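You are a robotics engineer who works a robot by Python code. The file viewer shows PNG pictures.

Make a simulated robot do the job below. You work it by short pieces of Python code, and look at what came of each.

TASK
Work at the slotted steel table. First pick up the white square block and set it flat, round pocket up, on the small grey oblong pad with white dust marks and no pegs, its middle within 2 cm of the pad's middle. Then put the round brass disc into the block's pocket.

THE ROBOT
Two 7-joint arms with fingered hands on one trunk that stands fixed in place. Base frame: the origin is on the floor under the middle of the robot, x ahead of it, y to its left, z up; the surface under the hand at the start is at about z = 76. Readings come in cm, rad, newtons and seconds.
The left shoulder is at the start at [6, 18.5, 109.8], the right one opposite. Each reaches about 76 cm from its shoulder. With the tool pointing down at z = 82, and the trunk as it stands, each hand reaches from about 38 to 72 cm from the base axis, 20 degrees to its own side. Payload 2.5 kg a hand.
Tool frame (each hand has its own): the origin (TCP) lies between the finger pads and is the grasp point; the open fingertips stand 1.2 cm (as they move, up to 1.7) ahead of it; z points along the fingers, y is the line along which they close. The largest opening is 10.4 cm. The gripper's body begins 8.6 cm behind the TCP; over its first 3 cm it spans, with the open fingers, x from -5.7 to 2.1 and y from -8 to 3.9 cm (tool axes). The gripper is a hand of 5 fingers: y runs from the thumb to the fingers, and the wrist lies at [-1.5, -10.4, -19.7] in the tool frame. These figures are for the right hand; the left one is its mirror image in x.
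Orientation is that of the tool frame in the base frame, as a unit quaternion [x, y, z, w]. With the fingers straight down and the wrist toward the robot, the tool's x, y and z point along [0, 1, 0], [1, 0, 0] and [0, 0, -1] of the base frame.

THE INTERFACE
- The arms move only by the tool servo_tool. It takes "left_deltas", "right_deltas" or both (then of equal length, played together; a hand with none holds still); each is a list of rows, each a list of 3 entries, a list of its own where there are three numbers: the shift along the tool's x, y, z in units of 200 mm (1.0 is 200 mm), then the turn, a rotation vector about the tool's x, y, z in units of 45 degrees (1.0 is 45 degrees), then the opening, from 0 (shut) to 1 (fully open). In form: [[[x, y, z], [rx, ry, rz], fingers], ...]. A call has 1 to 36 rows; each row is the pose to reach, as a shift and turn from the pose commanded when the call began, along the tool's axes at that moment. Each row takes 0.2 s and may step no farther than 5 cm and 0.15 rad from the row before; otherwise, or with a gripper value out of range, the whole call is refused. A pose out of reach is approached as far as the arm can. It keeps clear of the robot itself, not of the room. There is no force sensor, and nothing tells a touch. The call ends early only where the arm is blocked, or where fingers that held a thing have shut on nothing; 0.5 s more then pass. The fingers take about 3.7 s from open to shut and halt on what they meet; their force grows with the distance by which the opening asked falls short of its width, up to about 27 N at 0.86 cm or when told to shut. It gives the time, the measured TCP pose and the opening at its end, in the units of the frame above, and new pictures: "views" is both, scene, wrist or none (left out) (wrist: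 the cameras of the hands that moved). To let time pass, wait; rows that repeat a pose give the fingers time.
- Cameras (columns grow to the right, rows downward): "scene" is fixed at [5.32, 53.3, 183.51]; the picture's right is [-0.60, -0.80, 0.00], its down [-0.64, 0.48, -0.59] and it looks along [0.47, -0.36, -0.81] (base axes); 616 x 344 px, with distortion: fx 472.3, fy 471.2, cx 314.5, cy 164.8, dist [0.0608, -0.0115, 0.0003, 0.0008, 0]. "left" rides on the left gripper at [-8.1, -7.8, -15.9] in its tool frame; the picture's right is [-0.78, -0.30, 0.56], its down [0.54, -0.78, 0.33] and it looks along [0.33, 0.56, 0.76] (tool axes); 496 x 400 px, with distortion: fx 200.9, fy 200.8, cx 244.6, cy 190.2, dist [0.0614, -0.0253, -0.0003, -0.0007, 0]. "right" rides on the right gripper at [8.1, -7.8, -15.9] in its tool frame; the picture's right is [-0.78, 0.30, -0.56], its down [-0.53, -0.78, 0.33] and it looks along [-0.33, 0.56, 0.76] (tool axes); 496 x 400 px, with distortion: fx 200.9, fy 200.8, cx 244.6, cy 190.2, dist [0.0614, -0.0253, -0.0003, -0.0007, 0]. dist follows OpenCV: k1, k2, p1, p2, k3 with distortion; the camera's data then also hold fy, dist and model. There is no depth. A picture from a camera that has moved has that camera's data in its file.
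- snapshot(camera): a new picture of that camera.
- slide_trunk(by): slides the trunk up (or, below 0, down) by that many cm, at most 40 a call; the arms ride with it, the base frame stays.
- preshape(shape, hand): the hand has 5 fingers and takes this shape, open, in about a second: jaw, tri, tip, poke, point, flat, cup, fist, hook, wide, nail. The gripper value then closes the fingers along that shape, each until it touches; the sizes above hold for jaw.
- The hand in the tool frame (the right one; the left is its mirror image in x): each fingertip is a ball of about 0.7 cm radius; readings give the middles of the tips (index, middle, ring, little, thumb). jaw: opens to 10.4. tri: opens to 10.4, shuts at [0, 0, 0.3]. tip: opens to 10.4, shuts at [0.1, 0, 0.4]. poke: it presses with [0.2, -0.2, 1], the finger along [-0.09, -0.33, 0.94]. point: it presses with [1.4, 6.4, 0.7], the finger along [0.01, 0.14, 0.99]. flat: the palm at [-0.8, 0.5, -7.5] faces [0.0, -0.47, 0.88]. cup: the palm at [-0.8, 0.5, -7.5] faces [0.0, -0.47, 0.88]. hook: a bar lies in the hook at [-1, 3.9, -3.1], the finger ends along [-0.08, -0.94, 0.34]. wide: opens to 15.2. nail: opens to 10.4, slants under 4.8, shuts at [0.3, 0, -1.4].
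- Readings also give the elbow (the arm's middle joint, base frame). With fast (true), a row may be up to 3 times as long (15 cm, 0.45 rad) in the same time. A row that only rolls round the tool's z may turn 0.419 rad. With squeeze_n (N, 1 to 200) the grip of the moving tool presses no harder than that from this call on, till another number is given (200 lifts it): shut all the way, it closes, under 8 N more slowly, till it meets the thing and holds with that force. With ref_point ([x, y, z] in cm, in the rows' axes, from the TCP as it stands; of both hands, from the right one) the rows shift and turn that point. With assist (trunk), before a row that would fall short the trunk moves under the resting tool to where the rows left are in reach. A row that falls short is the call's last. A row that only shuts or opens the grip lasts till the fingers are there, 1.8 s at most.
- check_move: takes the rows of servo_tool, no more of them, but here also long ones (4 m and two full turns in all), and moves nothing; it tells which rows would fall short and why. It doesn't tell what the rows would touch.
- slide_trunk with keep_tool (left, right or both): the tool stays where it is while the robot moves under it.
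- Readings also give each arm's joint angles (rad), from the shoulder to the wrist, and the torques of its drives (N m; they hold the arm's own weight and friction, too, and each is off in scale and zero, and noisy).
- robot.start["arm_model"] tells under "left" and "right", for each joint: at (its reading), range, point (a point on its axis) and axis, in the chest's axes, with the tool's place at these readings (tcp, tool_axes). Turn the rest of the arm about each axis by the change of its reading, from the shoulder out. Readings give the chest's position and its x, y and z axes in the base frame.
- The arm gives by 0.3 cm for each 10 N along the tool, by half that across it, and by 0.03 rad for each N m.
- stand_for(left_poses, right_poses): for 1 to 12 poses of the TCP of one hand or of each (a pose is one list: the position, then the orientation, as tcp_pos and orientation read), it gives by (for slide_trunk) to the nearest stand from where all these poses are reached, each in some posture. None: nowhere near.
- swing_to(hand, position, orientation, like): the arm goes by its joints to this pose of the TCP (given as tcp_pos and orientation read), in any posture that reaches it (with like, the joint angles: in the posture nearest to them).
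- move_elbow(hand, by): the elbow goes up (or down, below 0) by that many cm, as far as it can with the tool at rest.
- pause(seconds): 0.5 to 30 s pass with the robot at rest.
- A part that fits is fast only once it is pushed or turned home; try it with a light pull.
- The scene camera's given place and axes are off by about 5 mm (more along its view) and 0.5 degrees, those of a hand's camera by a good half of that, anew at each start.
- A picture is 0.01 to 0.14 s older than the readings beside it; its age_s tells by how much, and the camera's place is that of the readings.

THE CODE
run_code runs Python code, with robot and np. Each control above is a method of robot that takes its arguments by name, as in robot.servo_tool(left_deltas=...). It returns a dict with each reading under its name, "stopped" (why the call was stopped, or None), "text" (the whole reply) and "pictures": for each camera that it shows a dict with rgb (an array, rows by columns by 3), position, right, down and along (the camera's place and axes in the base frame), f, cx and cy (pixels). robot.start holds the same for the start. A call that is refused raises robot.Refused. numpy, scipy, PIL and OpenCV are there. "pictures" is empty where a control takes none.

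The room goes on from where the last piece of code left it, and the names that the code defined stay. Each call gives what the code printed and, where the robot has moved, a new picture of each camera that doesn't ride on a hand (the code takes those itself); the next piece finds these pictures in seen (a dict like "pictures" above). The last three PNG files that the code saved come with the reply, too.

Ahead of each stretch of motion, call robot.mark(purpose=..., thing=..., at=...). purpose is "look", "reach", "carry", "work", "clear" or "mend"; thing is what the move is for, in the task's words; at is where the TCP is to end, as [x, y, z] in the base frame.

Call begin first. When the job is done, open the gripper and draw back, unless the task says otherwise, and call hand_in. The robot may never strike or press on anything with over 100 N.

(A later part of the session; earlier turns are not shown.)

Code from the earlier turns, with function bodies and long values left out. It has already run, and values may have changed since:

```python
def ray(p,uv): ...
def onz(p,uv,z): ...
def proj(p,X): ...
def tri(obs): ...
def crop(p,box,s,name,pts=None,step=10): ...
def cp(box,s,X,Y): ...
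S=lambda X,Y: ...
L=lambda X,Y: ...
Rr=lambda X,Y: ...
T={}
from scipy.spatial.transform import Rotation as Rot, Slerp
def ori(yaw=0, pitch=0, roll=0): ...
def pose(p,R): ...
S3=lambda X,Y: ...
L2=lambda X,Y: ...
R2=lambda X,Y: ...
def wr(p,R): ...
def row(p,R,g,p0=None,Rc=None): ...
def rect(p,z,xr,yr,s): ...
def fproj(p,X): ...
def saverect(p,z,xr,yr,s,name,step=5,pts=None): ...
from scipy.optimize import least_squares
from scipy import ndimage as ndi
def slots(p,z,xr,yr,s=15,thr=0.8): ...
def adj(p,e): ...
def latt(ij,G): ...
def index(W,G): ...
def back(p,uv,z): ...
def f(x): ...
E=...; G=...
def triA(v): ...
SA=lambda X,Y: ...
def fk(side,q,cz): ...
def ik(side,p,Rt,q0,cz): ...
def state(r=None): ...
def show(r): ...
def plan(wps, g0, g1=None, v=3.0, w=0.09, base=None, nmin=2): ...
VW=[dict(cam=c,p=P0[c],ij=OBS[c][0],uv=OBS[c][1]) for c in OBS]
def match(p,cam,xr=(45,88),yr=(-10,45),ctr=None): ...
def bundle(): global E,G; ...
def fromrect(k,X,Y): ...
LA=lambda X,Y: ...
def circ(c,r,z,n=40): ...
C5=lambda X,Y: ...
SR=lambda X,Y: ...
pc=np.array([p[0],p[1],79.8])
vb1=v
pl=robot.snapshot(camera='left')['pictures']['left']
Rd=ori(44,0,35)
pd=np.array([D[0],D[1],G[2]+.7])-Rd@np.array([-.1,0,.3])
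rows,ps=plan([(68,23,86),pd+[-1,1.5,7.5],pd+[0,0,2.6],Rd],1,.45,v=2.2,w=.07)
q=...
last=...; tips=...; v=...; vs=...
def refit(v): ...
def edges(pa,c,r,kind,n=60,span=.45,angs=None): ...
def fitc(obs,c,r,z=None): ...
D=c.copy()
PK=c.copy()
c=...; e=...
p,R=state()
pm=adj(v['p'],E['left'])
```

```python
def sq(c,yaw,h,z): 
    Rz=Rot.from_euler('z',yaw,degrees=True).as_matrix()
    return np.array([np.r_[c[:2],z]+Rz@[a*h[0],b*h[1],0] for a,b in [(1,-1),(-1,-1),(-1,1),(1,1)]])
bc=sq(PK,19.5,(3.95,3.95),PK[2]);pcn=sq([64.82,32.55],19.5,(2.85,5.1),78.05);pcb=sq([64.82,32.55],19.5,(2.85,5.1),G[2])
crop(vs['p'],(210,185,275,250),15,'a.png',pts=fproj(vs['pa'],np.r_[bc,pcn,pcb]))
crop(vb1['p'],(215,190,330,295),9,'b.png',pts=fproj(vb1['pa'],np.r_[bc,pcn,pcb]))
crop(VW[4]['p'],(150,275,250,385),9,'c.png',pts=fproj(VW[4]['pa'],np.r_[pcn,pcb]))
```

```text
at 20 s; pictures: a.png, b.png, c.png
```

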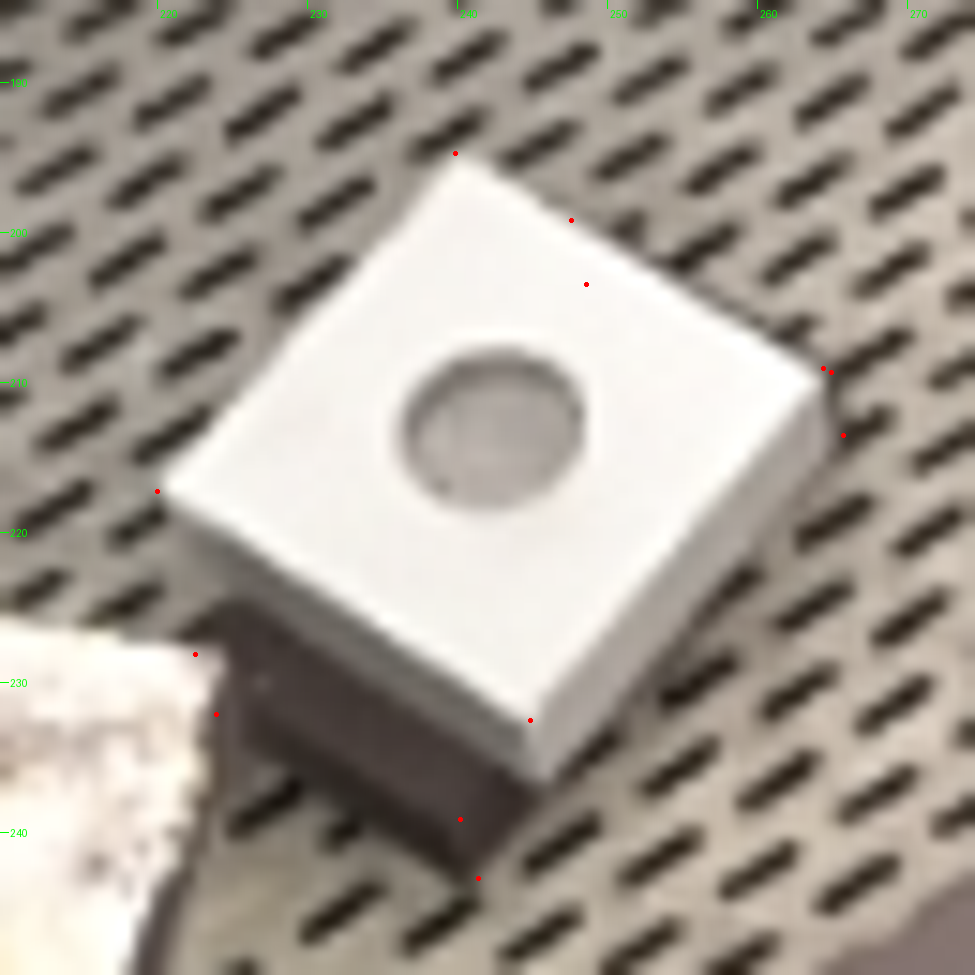

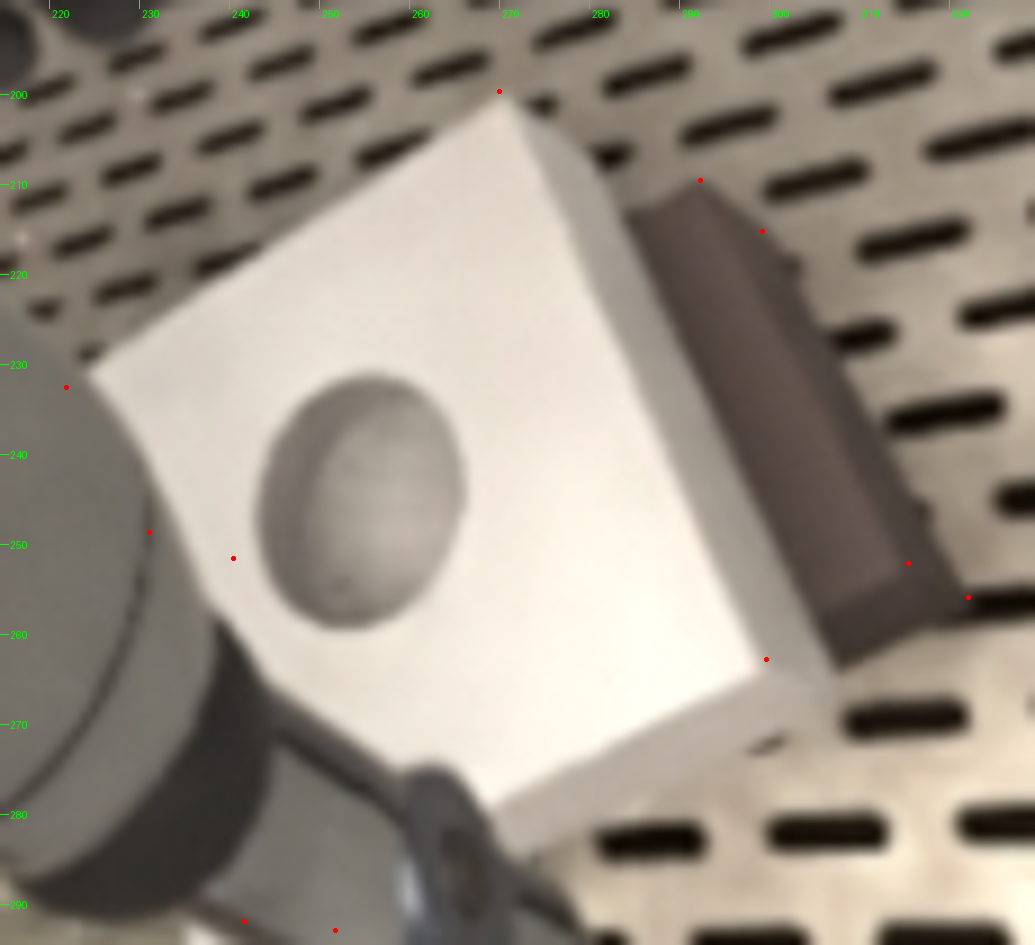

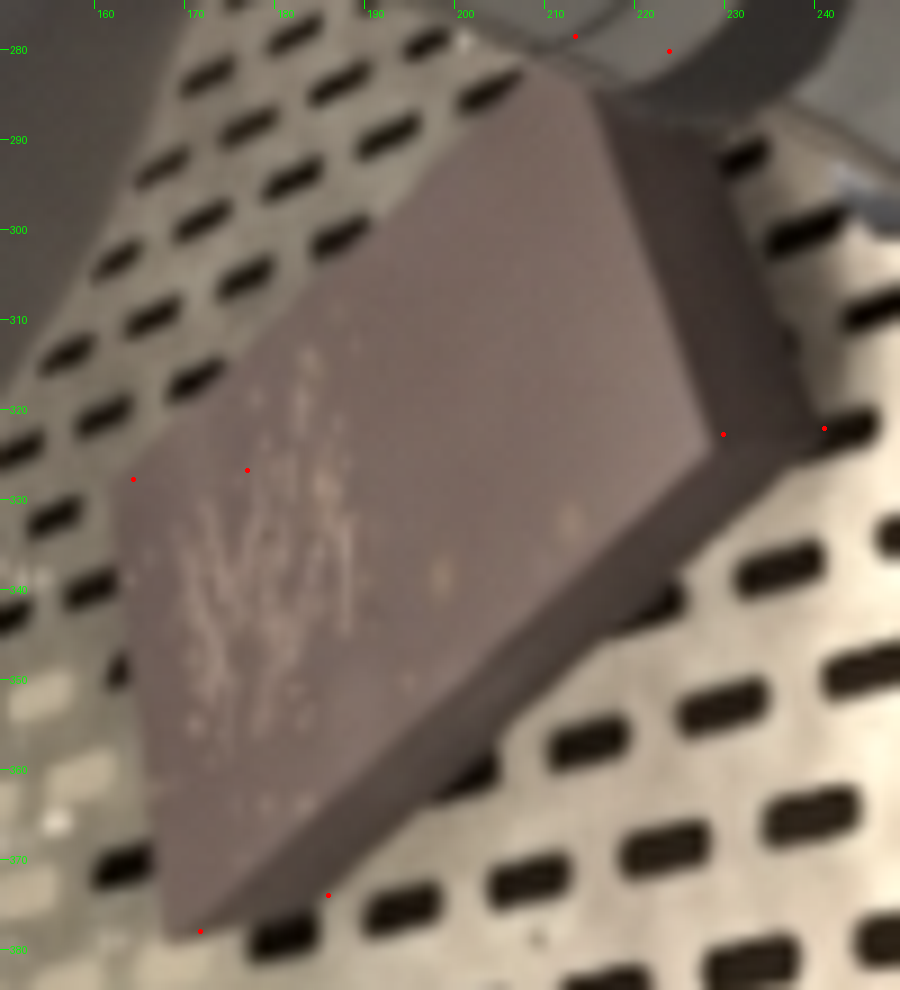

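```python
p,R=state()
rows,ps=plan([p+[-.11,-.09,-1.5],p+[-.11,-.09,-2.76],R],.45,v=.6)
last=robot.servo_tool(left_deltas=rows,views='wrist');show(last)
v=match(last['pictures']['left'],'left')
p,R=state();tips=np.array(last['left_fingertips'])@R.T+p
def toolpose(v):
    # tool pose in the table-grid frame, from the camera's fitted pose
    pm=adj(v['p'],E['left']);pa=v['pa']
    Mm=np.stack([pm['right'],pm['down'],pm['along']],1);Ma=np.stack([pa['right'],pa['down'],pa['along']],1)
    p,R=state();dR=Ma@Mm.T
    return pa['position']+dR@(p-pm['position']),dR@R
pv,Rv=toolpose(v);tv=np.array(last['left_fingertips'])@Rv.T+pv;print(pv,tv[[0,4]],(tv[0]+tv[4])/2,D)
crop(v['p'],(170,150,330,310),6,'a.png',step=20,pts=list(fproj(v['pa'],tv))+list(fproj(v['pa'],circ(D,1.5,D[2],20))))
crop(robot.snapshot(camera='right')['pictures']['right'],(70,50,180,150),8,'b.png')
```

```text
stopped None
time 21.1
left_tcp_pos [73.83, 10.93, 77.18]
left_orientation [0.371, 0.877, -0.118, 0.281]
left_grip_width 4.68
left_fingertips [[-0.07, 2.98, 0.4], [0.86, -0.42, -4.72], [2.51, -0.69, -5.48], [3.71, -0.78, -6.26], [-0.08, -3.23, 0.29]]
left_joint angles [1.265, 0.054, -0.698, 0.527, 0.293, -0.89, 1.386]
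left_joint torques [14.53, -1.31, 1.06, 2.65, -0.21, 0.36, -0.15]
left_elbow [32.5, 18.89, 91.08]
right_tcp_pos [52.04, -9.97, 99.08]
right_elbow [30.22, -29.24, 103.76]
chest position [-0.11, -0.09, 97.93]
tips base [[76.17, 12.8, 76.9], [71.13, 13.1, 80.52], [69.69, 14.19, 80.18], [68.63, 15.16, 80.12], [71.68, 8.51, 76.99]]
first offset [0.016 0.041 0.   ] 287
[73.798 10.874 77.205] [[76.135 12.746 76.926]
 [71.646  8.455 77.007]] [73.891 10.6   76.967] [73.905 10.736 76.636]
at 21 s; pictures: scene, a.png, b.png
```

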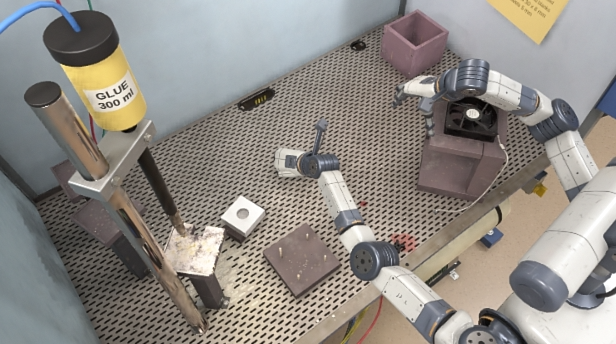

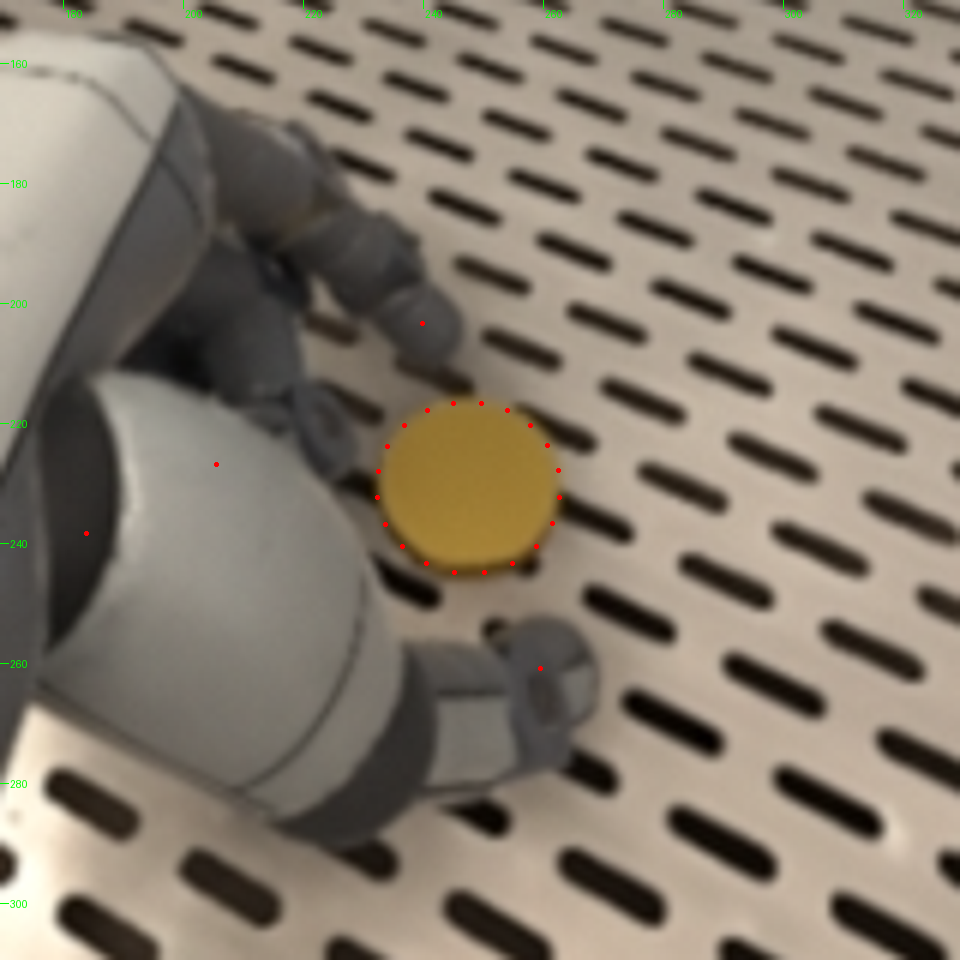

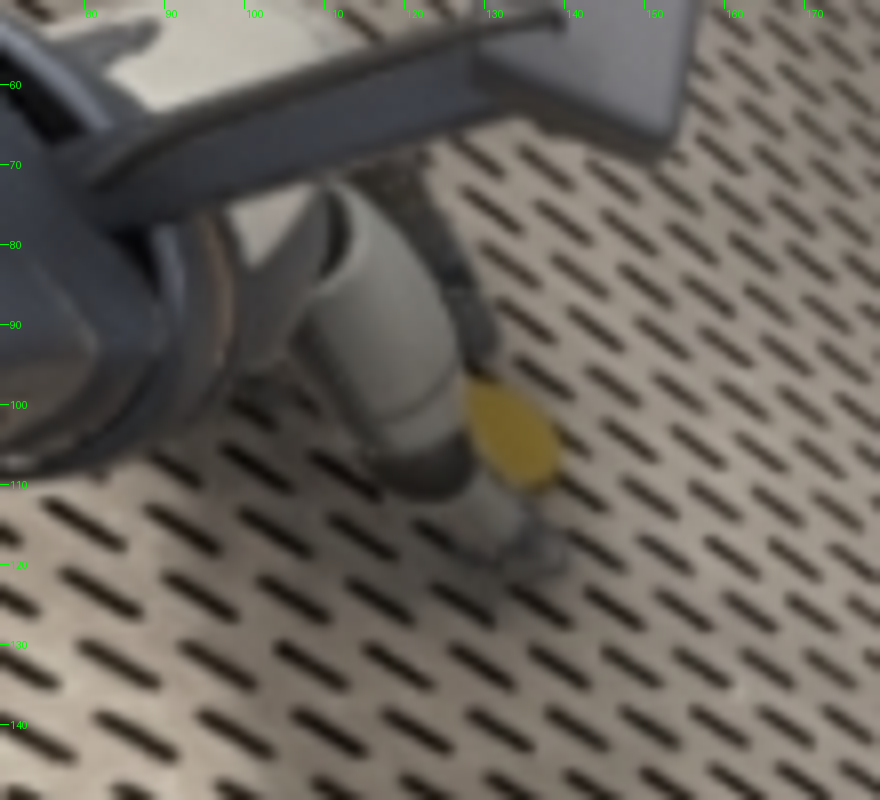

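```python
A=VW[-1]['p']['rgb'].astype(np.float32).mean(2);B=v['p']['rgb'].astype(np.float32).mean(2)
def shift(A,B,box):
    x0,y0,x1,y1=box;yy,xx=np.mgrid[y0:y1,x0:x1]
    f=lambda t:(t[2]*ndi.map_coordinates(B,[yy+t[1],xx+t[0]],order=3)+t[3]-A[y0:y1,x0:x1]).ravel()
    return least_squares(f,[0,0,1,0],loss='soft_l1',f_scale=3).x
for n,bx in dict(thumb=(240,260,262,276),thumbbase=(215,250,240,280),index=(215,178,232,194),indexball=(236,197,247,208),middle=(217,215,227,227),palm=(175,160,200,200)).items(): print(n,shift(A,B,bx))
def enh(p): q=dict(p);q['rgb']=np.clip((p['rgb']/255.)**.7*330,0,255).astype(np.uint8);return q
crop(enh(v['p']),(205,180,285,290),10,'a.png',pts=fproj(v['pa'],tv))
pr_=robot.snapshot(camera='right')['pictures']['right'];vr=match(pr_,'right',xr=(35,88),yr=(-20,20))
crop(enh(pr_),(90,78,150,132),16,'b.png',pts=fproj(vr['pa'],tv))
crop(enh(seen['scene']),(260,125,320,180),16,'c.png',pts=fproj(vs['pa'],tv))
```

```text
thumb [ 0.588  0.985  1.073 -4.737]
thumbbase [ 0.202  0.453  1.011 -0.353]
index [ 0.005 -0.46   0.771 12.925]
indexball [ 0.001 -0.006  1.021  2.224]
middle [-0.042  0.131  0.974  2.07 ]
palm [-0.    -0.006  0.999  1.373]
first offset [-0.03   0.051  0.   ] 511
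at 21 s; pictures: a.png, b.png, c.png
```

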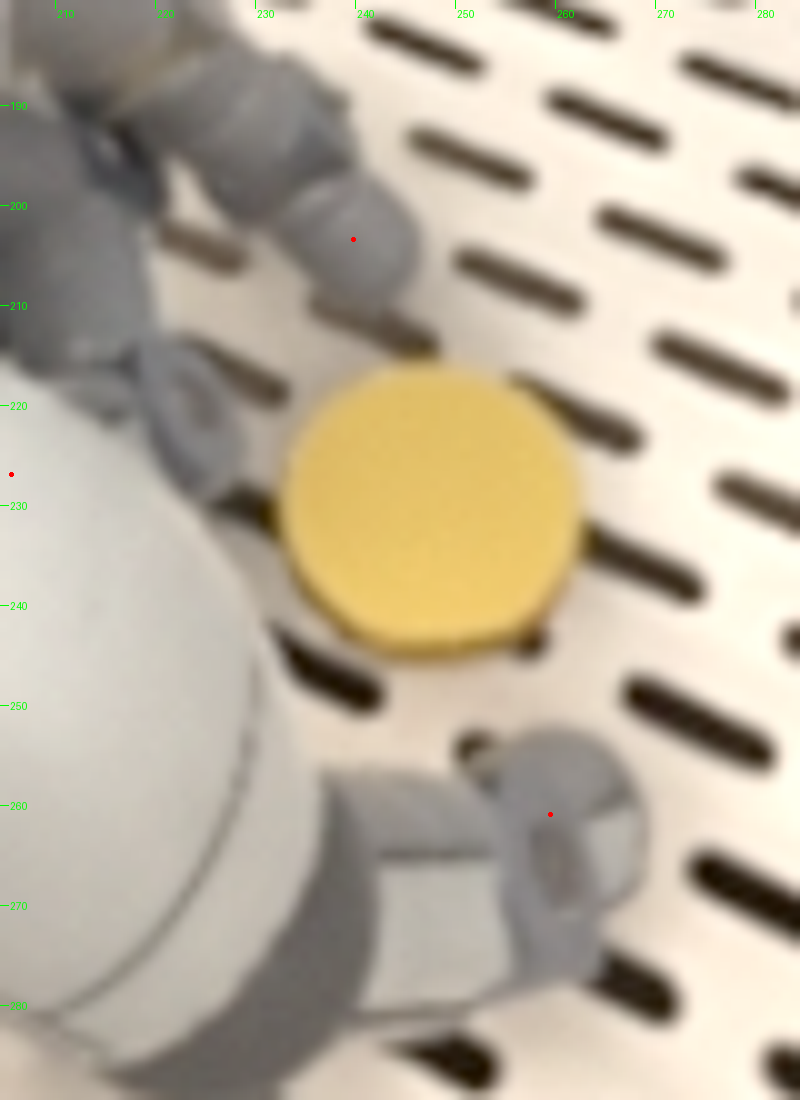

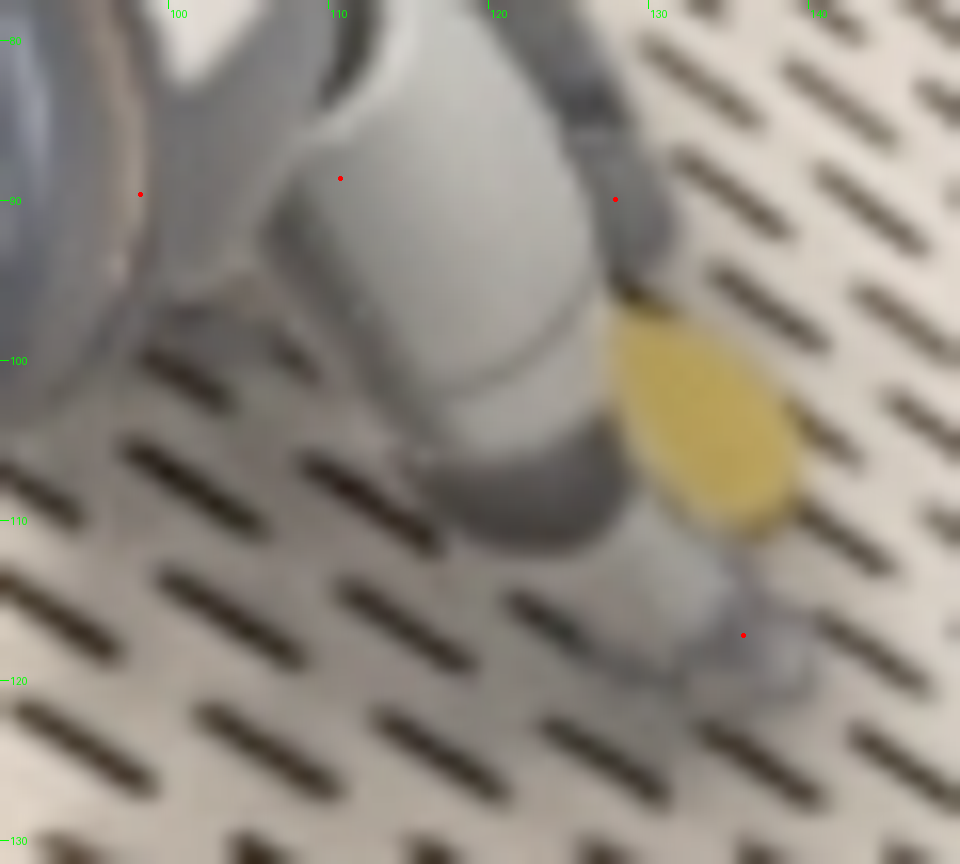

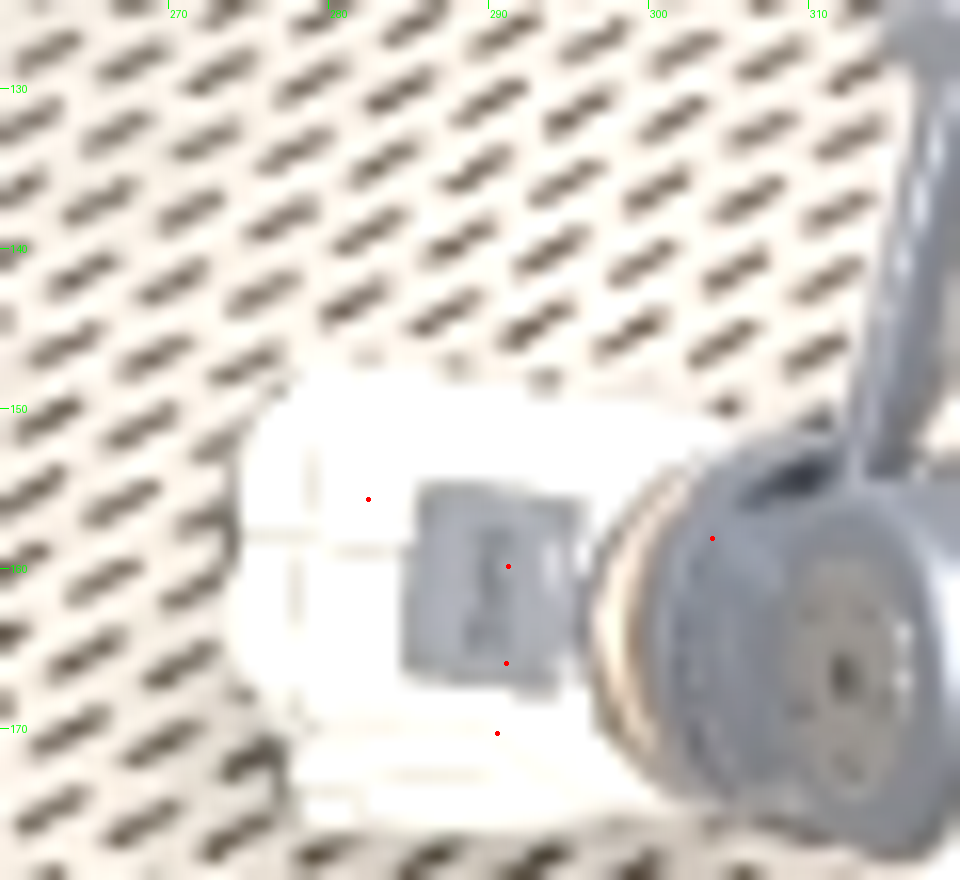

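```python
p,R=state()
ax=Rot.from_euler('z',44,degrees=True).apply([0,1,0])
dR=Rot.from_rotvec(ax*np.radians(1.4)).as_matrix()
it=p+R@np.array(last['left_fingertips'][0]);p2=it+dR@(p-it)+[-.085,.085,0.02]
print(p2-p,(p2+dR@R@np.array(last['left_fingertips'][4]))-(p+R@np.array(last['left_fingertips'][4])))
rows=[row(p2,dR@R,.42,p,R),row(p2,dR@R,0,p,R)]
c=robot.check_move(left_deltas=rows)['text'];print(c)
if c.startswith('every'):
    last=robot.servo_tool(left_deltas=rows,squeeze_n=6,views='wrist');show(last)
    v=match(last['pictures']['left'],'left');vg=v
    pv,Rv=toolpose(v);tv=np.array(last['left_fingertips'])@Rv.T+pv;print(pv,tv[[0,4]],(tv[0]+tv[4])/2,D)
    crop(v['p'],(200,175,295,285),9,'a.png',pts=list(fproj(v['pa'],tv))+list(fproj(v['pa'],circ(D,1.5,D[2],20))))
```

```text
[-0.079  0.09   0.093] [-0.082  0.088  0.172]
every row is in reach
left fingertips at the last pose, as now bent (base frame): [[76.1, 13.0, 76.6], [71.1, 13.3, 80.3], [69.7, 14.3, 80.0], [68.6, 15.3, 79.9], [71.7, 8.6, 76.8]]
stopped None
time 22.0
left_tcp_pos [73.68, 10.93, 77.16]
left_orientation [0.368, 0.878, -0.127, 0.277]
left_grip_width 3.3
left_fingertips [[-0.09, 2.0, 0.24], [0.94, -0.33, -5.24], [2.56, -0.81, -6.19], [3.61, -0.82, -6.65], [-0.12, -2.01, 0.13]]
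left_joint angles [1.271, 0.056, -0.686, 0.52, 0.314, -0.897, 1.367]
left_joint torques [14.36, -0.35, 1.0, 3.15, -0.24, 0.2, -0.08]
left_elbow [32.29, 18.64, 91.52]
right_tcp_pos [52.07, -9.99, 99.04]
right_elbow [30.22, -29.24, 103.76]
chest position [-0.08, -0.09, 97.91]
tips base [[75.26, 12.17, 76.98], [70.84, 13.48, 80.89], [69.19, 14.49, 80.73], [68.4, 15.28, 80.49], [72.36, 9.41, 77.16]]
first offset [-0.059 -0.107  0.   ] 294
[73.69  11.024 77.235] [[75.271 12.263 77.054]
 [72.369  9.5   77.236]] [73.82  10.881 77.145] [73.905 10.736 76.636]
at 22 s; pictures: scene, a.png
```

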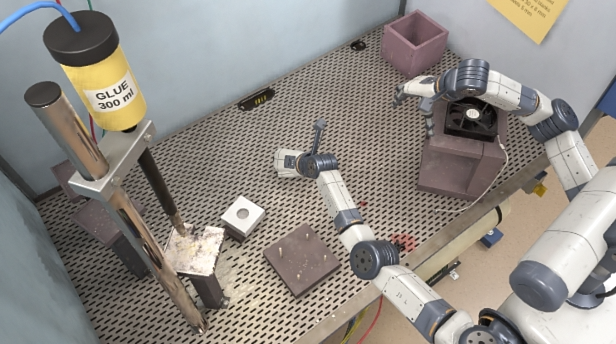

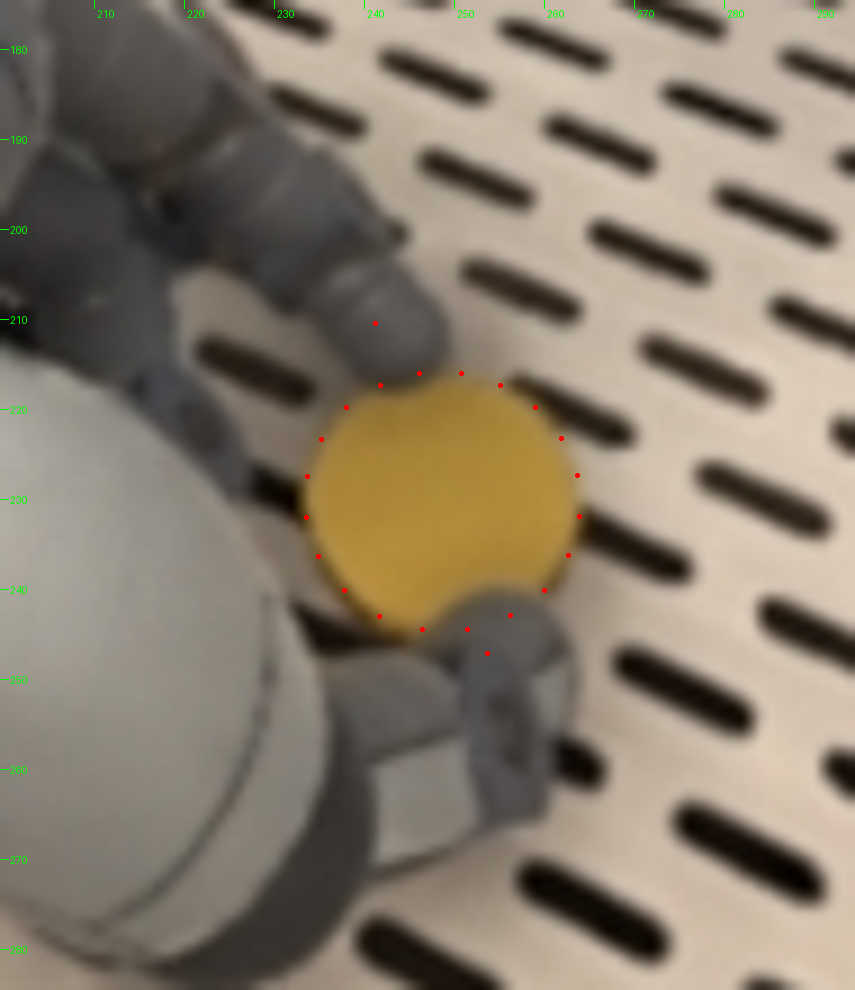

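```python
p,R=state();Rgd=R.copy();pgd=p.copy();pvg,Rvg=pv.copy(),Rv.copy()
robot.mark(purpose='carry',thing='round brass disc',at=[64.7,32.7,82.1])
rows,ps=plan([p+[-.1,.1,1.6],R],0,v=.5)
last=robot.servo_tool(left_deltas=rows,views='wrist');show(last)
v=match(last['pictures']['left'],'left')
pv,Rv=toolpose(v);tv=np.array(last['left_fingertips'])@Rv.T+pv;print(pv,tv[[0,4]],(tv[0]+tv[4])/2,D)
crop(v['p'],(200,175,295,285),9,'a.png',pts=list(fproj(v['pa'],tv))+list(fproj(vg['pa'],circ(D,1.5,D[2],20))))
pr_=robot.snapshot(camera='right')['pictures']['right']
crop(enh(pr_),(90,72,150,132),16,'b.png')
```

```text
stopped stopped in row 4 (left hand): the held thing left the tool; the commanded pose is now the measured one
time 23.4
left_tcp_pos [73.81, 11.19, 78.58]
left_orientation [0.37, 0.879, -0.127, 0.274]
left_grip_width 1.22
left_fingertips [[-0.09, 1.22, 0.36], [0.87, -0.43, -4.66], [2.51, -0.69, -5.39], [3.59, -0.85, -6.16], [0.07, -1.43, 0.25]]
left_joint angles [1.285, 0.068, -0.677, 0.555, 0.321, -0.944, 1.356]
left_joint torques [17.47, -0.43, 1.35, 3.72, -0.37, 0.71, -0.03]
left_elbow [32.39, 19.13, 91.79]
right_tcp_pos [52.09, -9.98, 99.04]
right_elbow [30.22, -29.24, 103.76]
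chest position [-0.06, -0.09, 97.91]
tips base [[74.88, 11.83, 78.31], [71.19, 13.38, 81.9], [69.78, 14.46, 81.56], [68.74, 15.31, 81.57], [72.84, 10.13, 78.36]]
first offset [-0.025 -0.071  0.   ] 291
[73.746 11.235 78.729] [[74.815 11.876 78.461]
 [72.773 10.177 78.513]] [73.794 11.027 78.487] [73.905 10.736 76.636]
at 24 s; pictures: scene, a.png, b.png
```

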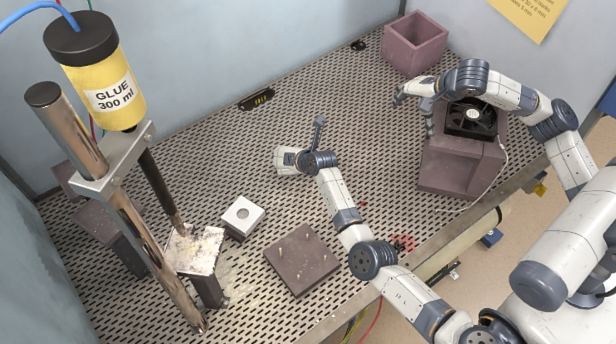

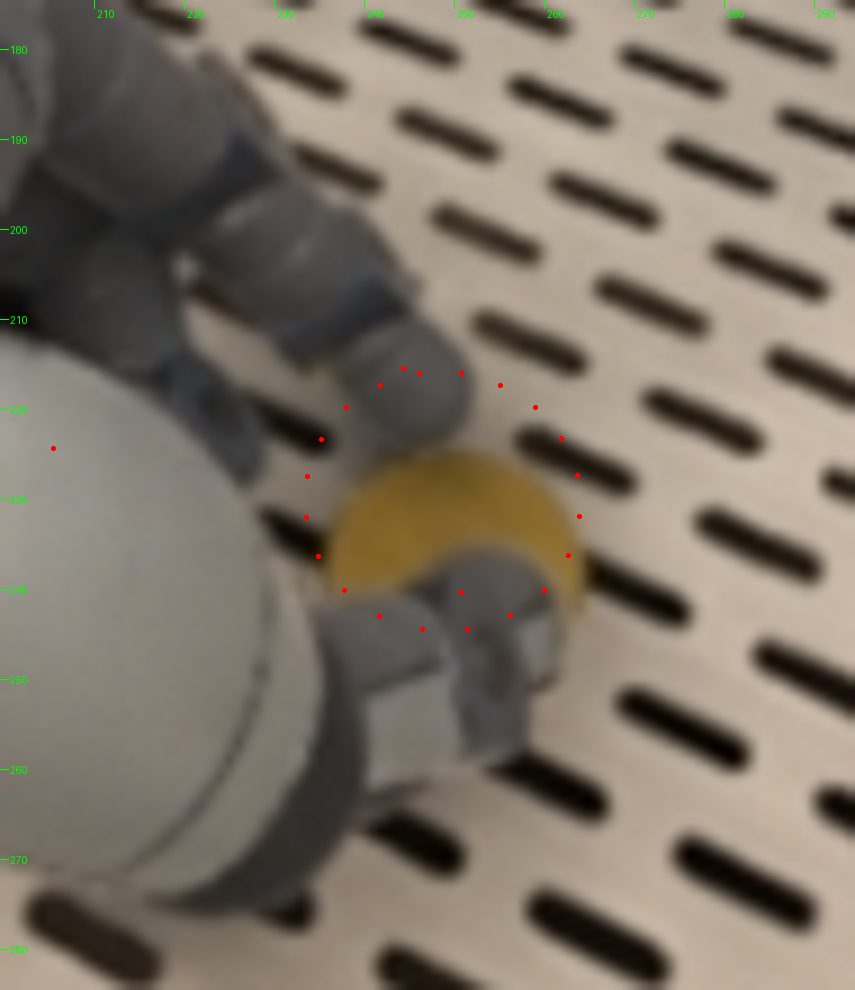

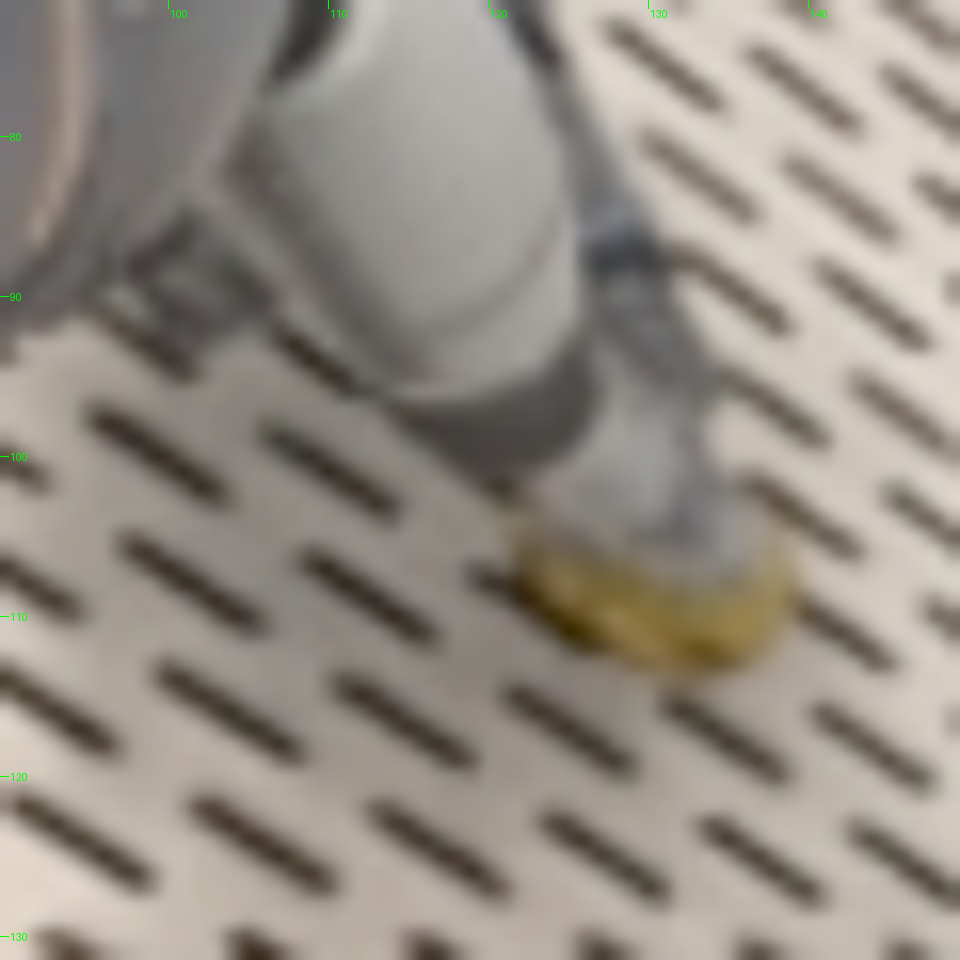

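```python
c=D.copy()
for it in range(3):
    ed=edges(v['pa'],c,1.5,'brass',angs=np.arange(-60,130,5))
    x_,e=fitc([(v['pa'],ed)],c,1.5,z=c[2]);c[:2]=x_[:2]
print(x_,e)
W=back(v['pa'],ed,c[2])[:,:2];c[:2]=least_squares(lambda x:np.linalg.norm(W-x,axis=1)-1.515,c[:2],loss='cauchy',f_scale=.03).x;print(c)
D=c.copy()
p,R=state();pb=(p+pv)/2
tm=np.array([-.03,0,.3])
m0=np.array([D[0]-.02,D[1]+.02,76.82]);m1=np.array([66.9,9.3,76.8]);R1=ori(10,-.8,0)
for u in np.linspace(0,1,6):
    Ru=R@Rot.from_rotvec(Rot.from_matrix(R.T@R1).as_rotvec()*u).as_matrix();pu=m0+(m1-m0)*u-Ru@tm
    print(pu,np.linalg.norm(wr(pu,Ru)-[5.94,18.41,97.9]),'pinch axis slope',np.degrees(np.arcsin(Ru[2,1])))
print(Rot.from_matrix(R@ori(44,-1.4,35).T).as_rotvec(degrees=True))
```

```text
[73.558 10.618 76.636  1.488] 0.016884566441735527
[73.527 10.613 76.636]
[73.373 10.778 77.048] 51.99025653190523 pinch axis slope -1.1741135994139829
[72.081 10.499 77.066] 51.753495553990035 pinch axis slope 0.5809257751674701
[70.789 10.214 77.081] 51.62196730668043 pinch axis slope 1.510599904612646
[69.495  9.923 77.092] 51.56493363768941 pinch axis slope 1.5876669785977193
[68.198  9.629 77.098] 51.55163219003256 pinch axis slope 0.8098190392926496
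[66.899  9.33  77.1  ] 51.5524463536787 pinch axis slope -0.7999999999999976
[ 0.067 -0.249 -0.024]
at 24 s; pictures: none, as the robot has not moved
```

```python
robot.mark(purpose='mend',thing='round brass disc',at=[66.9,9.3,77.0])
p,R=state();pb=(p+pv)/2
pt=m0-R@tm
rows,ps=plan([np.r_[pt[:2],pb[2]-.3],pt,R],.44,v=.5,base=(pb,R))
rows=[row(pb,R,.44,pb,R)]+rows+[row(pt,R,0,pb,R)]
last=robot.servo_tool(left_deltas=rows,squeeze_n=3,views='wrist');show(last)
def look(name='a.png'):
    global v,pv,Rv,tv
    v=match(last['pictures']['left'],'left')
    pv,Rv=toolpose(v);tv=np.array(last['left_fingertips'])@Rv.T+pv;print('vision',pv,tv[[0,4]],(tv[0]+tv[4])/2)
    crop(v['p'],(200,175,295,285),9,name,pts=list(fproj(v['pa'],tv)))
look()
```

```text
stopped None
time 27.1
left_tcp_pos [73.32, 10.78, 77.15]
left_orientation [0.368, 0.878, -0.127, 0.278]
left_grip_width 2.54
left_fingertips [[0.04, 1.94, 0.37], [0.77, -0.29, -5.23], [2.52, -0.69, -5.88], [3.67, -0.67, -6.55], [-0.03, -1.99, 0.3]]
left_joint angles [1.241, 0.073, -0.684, 0.599, 0.297, -0.937, 1.389]
left_joint torques [14.37, -1.0, 1.23, 2.94, -0.13, 0.22, -0.15]
left_elbow [32.08, 19.28, 90.61]
right_tcp_pos [52.07, -9.98, 99.05]
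right_elbow [30.22, -29.24, 103.76]
chest position [-0.08, -0.09, 97.91]
tips base [[74.83, 12.0, 76.79], [70.6, 13.26, 80.96], [69.06, 14.27, 80.48], [68.15, 15.23, 80.35], [72.03, 9.25, 76.96]]
first offset [ 0.074 -0.046  0.   ] 297
vision [73.224 10.817 77.198] [[74.738 12.034 76.837]
 [71.933  9.285 77.008]] [73.335 10.659 76.923]
at 27 s; pictures: scene, a.png
```

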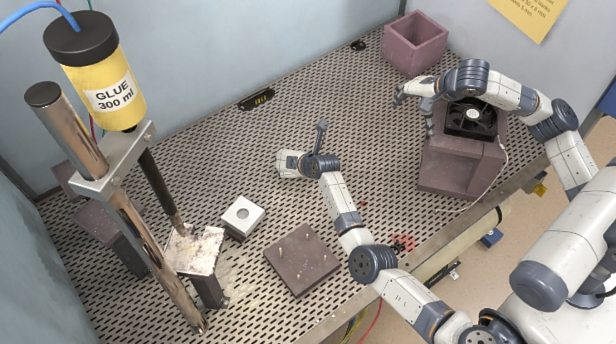

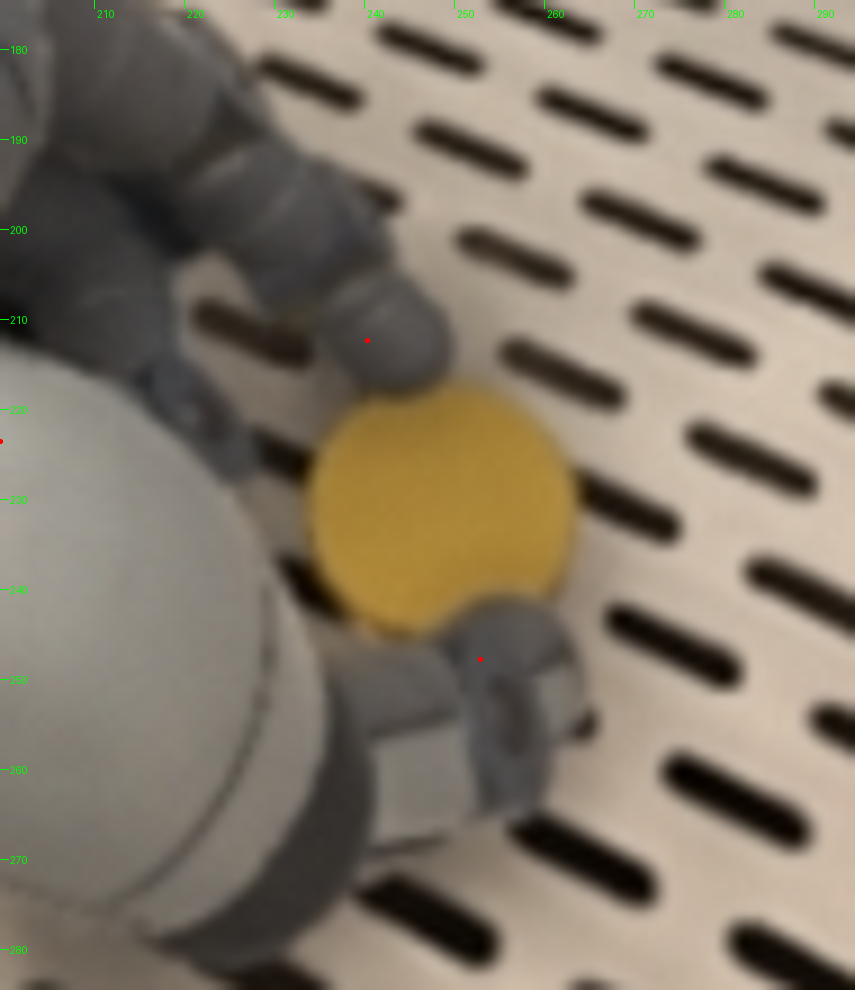

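```python
Rs=ori(44,-1.4,35);ms=np.array([73.45,10.62,76.82]);me=np.array([66.9,9.2,76.82]);ps0=ms-Rs@tm
rows=[];n=12
for k in range(1,n+1):
    u=k/n;u=u*u*(3-2*u);Ru=ori(44-34*u,-1.4+.5*u,35*(1-u));mu=ms+(me-ms)*u+np.array([0,-1.2*u*(1-u),0])
    rows.append(row(mu-Ru@tm,Ru,0,ps0,Rs))
c=robot.check_move(left_deltas=rows)['text'];print(c)
if c.startswith('every'):
    last=robot.servo_tool(left_deltas=rows,views='wrist');show(last);look()
    pr_=robot.snapshot(camera='right')['pictures']['right'];vr=match(pr_,'right',xr=(35,88),yr=(-20,20))
    crop(enh(pr_),(70,70,180,170),9,'b.png',pts=fproj(vr['pa'],tv))
```

```text
every row is in reach
left fingertips at the last pose, as now bent (base frame): [[68.7, 9.5, 76.6], [66.5, 9.9, 82.2], [65.8, 11.5, 83.0], [65.6, 12.6, 83.6], [64.9, 8.8, 76.7]]
stopped None
time 29.9
left_tcp_pos [66.9, 9.12, 77.2]
left_orientation [0.643, 0.766, -0.003, 0.001]
left_grip_width 2.56
left_fingertips [[0.01, 2.01, 0.36], [0.8, -0.35, -5.3], [2.47, -0.61, -6.16], [3.71, -0.66, -6.59], [0.11, -1.93, 0.25]]
left_joint angles [1.321, 0.047, -0.799, 0.672, 0.442, -1.264, 0.625]
left_joint torques [14.92, -0.16, 1.25, 2.04, -0.16, 0.05, -0.09]
left_elbow [32.42, 18.28, 92.55]
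right_tcp_pos [52.07, -9.98, 99.05]
right_elbow [30.22, -29.24, 103.76]
chest position [-0.08, -0.09, 97.92]
tips base [[68.88, 9.48, 76.83], [66.43, 9.88, 82.5], [65.89, 11.48, 83.35], [65.62, 12.7, 83.77], [64.98, 8.89, 76.96]]
first offset [-0.27  -0.085  0.   ] 285
vision [66.968  9.108 77.447] [[68.945  9.466 77.08 ]
 [65.048  8.877 77.202]] [66.997  9.171 77.141]
first offset [-0.063  0.075  0.   ] 475
at 30 s; pictures: scene, a.png, b.png
```

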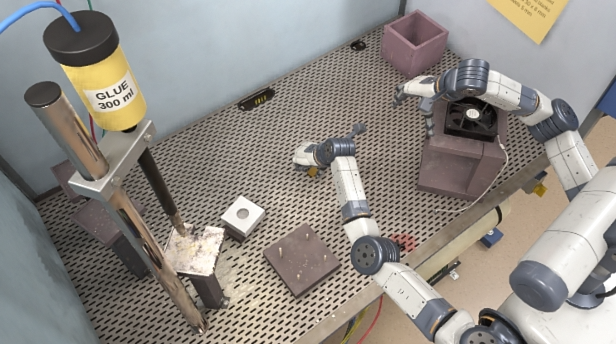

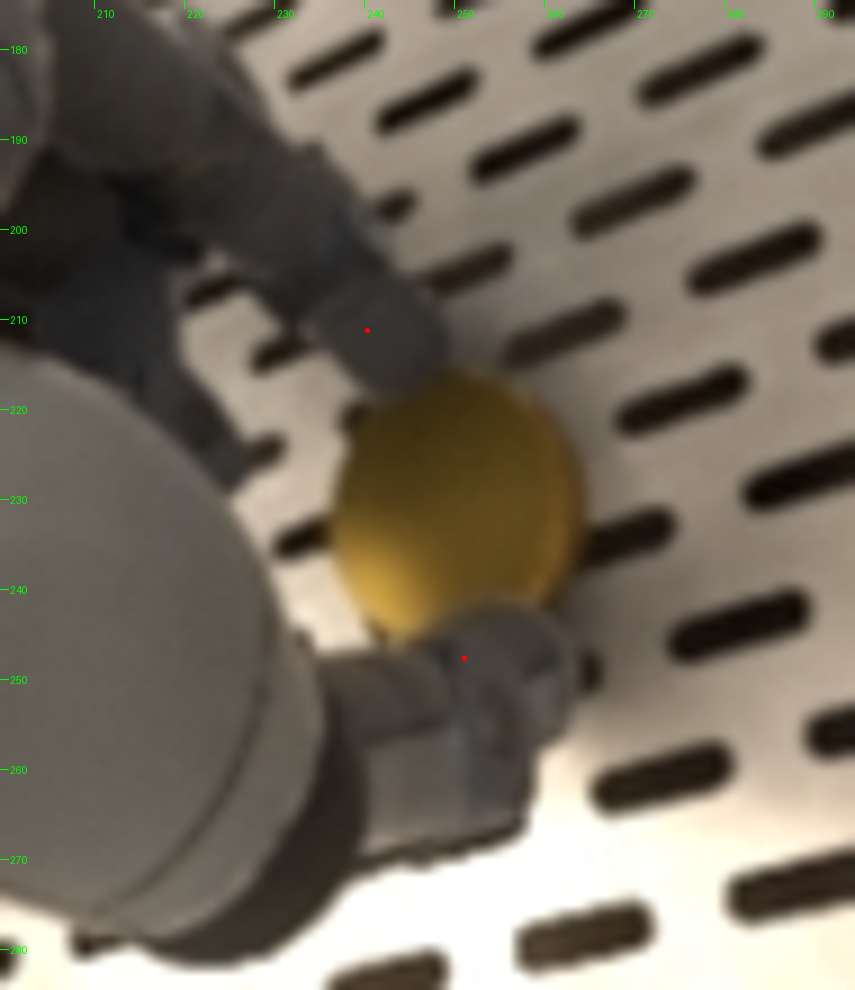

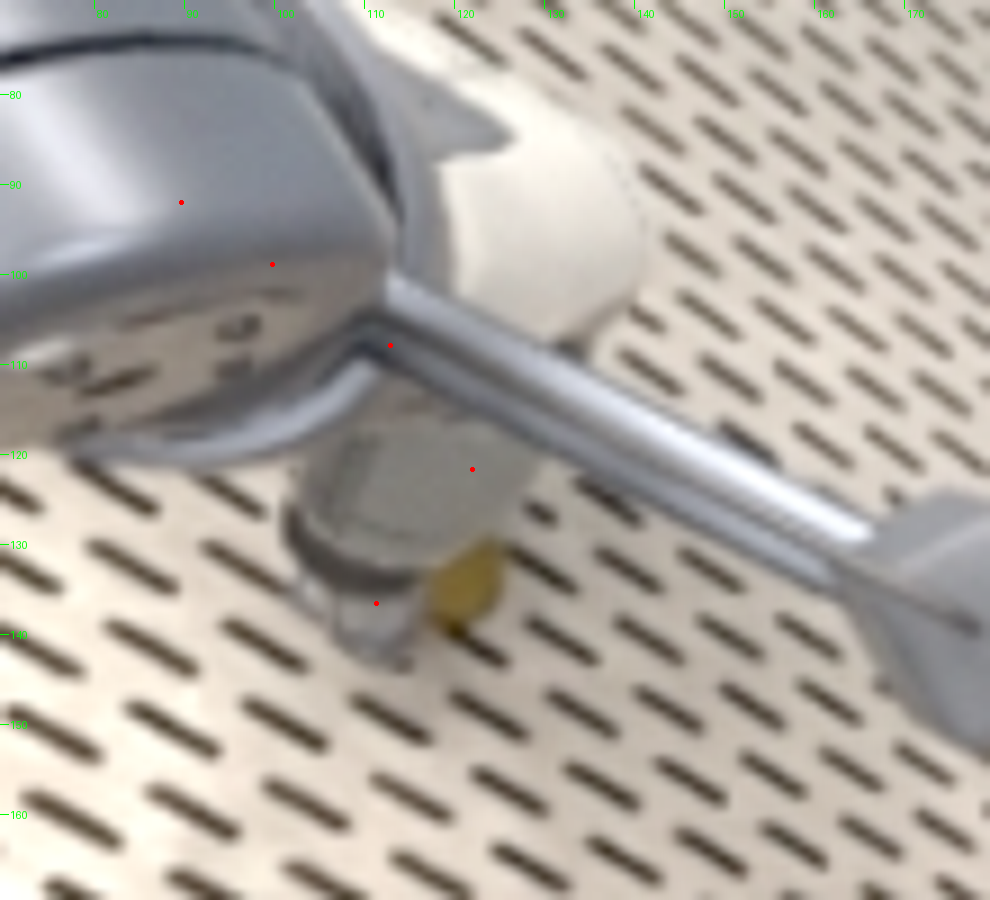

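```python
c=np.array([67,9.2,D[2]])
def fixr(pa,c,angs,r=1.5,kind='brass'):
    c=np.array(c,float)
    for it in range(3):
        W=back(pa,edges(pa,c,r,kind,angs=angs),c[2])[:,:2]
        s=least_squares(lambda x:np.linalg.norm(W-x,axis=1)-r,c[:2],loss='cauchy',f_scale=.03);c[:2]=s.x
    return c,np.median(abs(s.fun))
c,e=fixr(v['pa'],c,np.r_[np.arange(-35,-8,4),np.arange(35,150,4)],1.5);print(c,e)
cb,e=fixr(v['pa'],np.r_[c[:2],G[2]],np.arange(-130,-35,4),1.5);print(cb,e)
crop(enh(v['p']),(225,195,280,265),14,'a.png',pts=list(fproj(v['pa'],circ(c,1.48,c[2],30)))+list(fproj(v['pa'],circ(c,1.48,G[2],30)))+list(fproj(v['pa'],tv)))
vs2=match(seen['scene'],'scene')
crop(seen['scene'],(295,155,330,187),28,'b.png',pts=list(fproj(vs2['pa'],circ(c,1.48,c[2],20)))+list(fproj(vs2['pa'],tv[[0,4]])))
```

```text
[66.78   9.088 76.636] 0.034072253223537796
[66.869  9.302 75.886] 0.005545635683294581
first offset [ 0.003 -0.03   0.   ] 500
at 30 s; pictures: a.png, b.png
```

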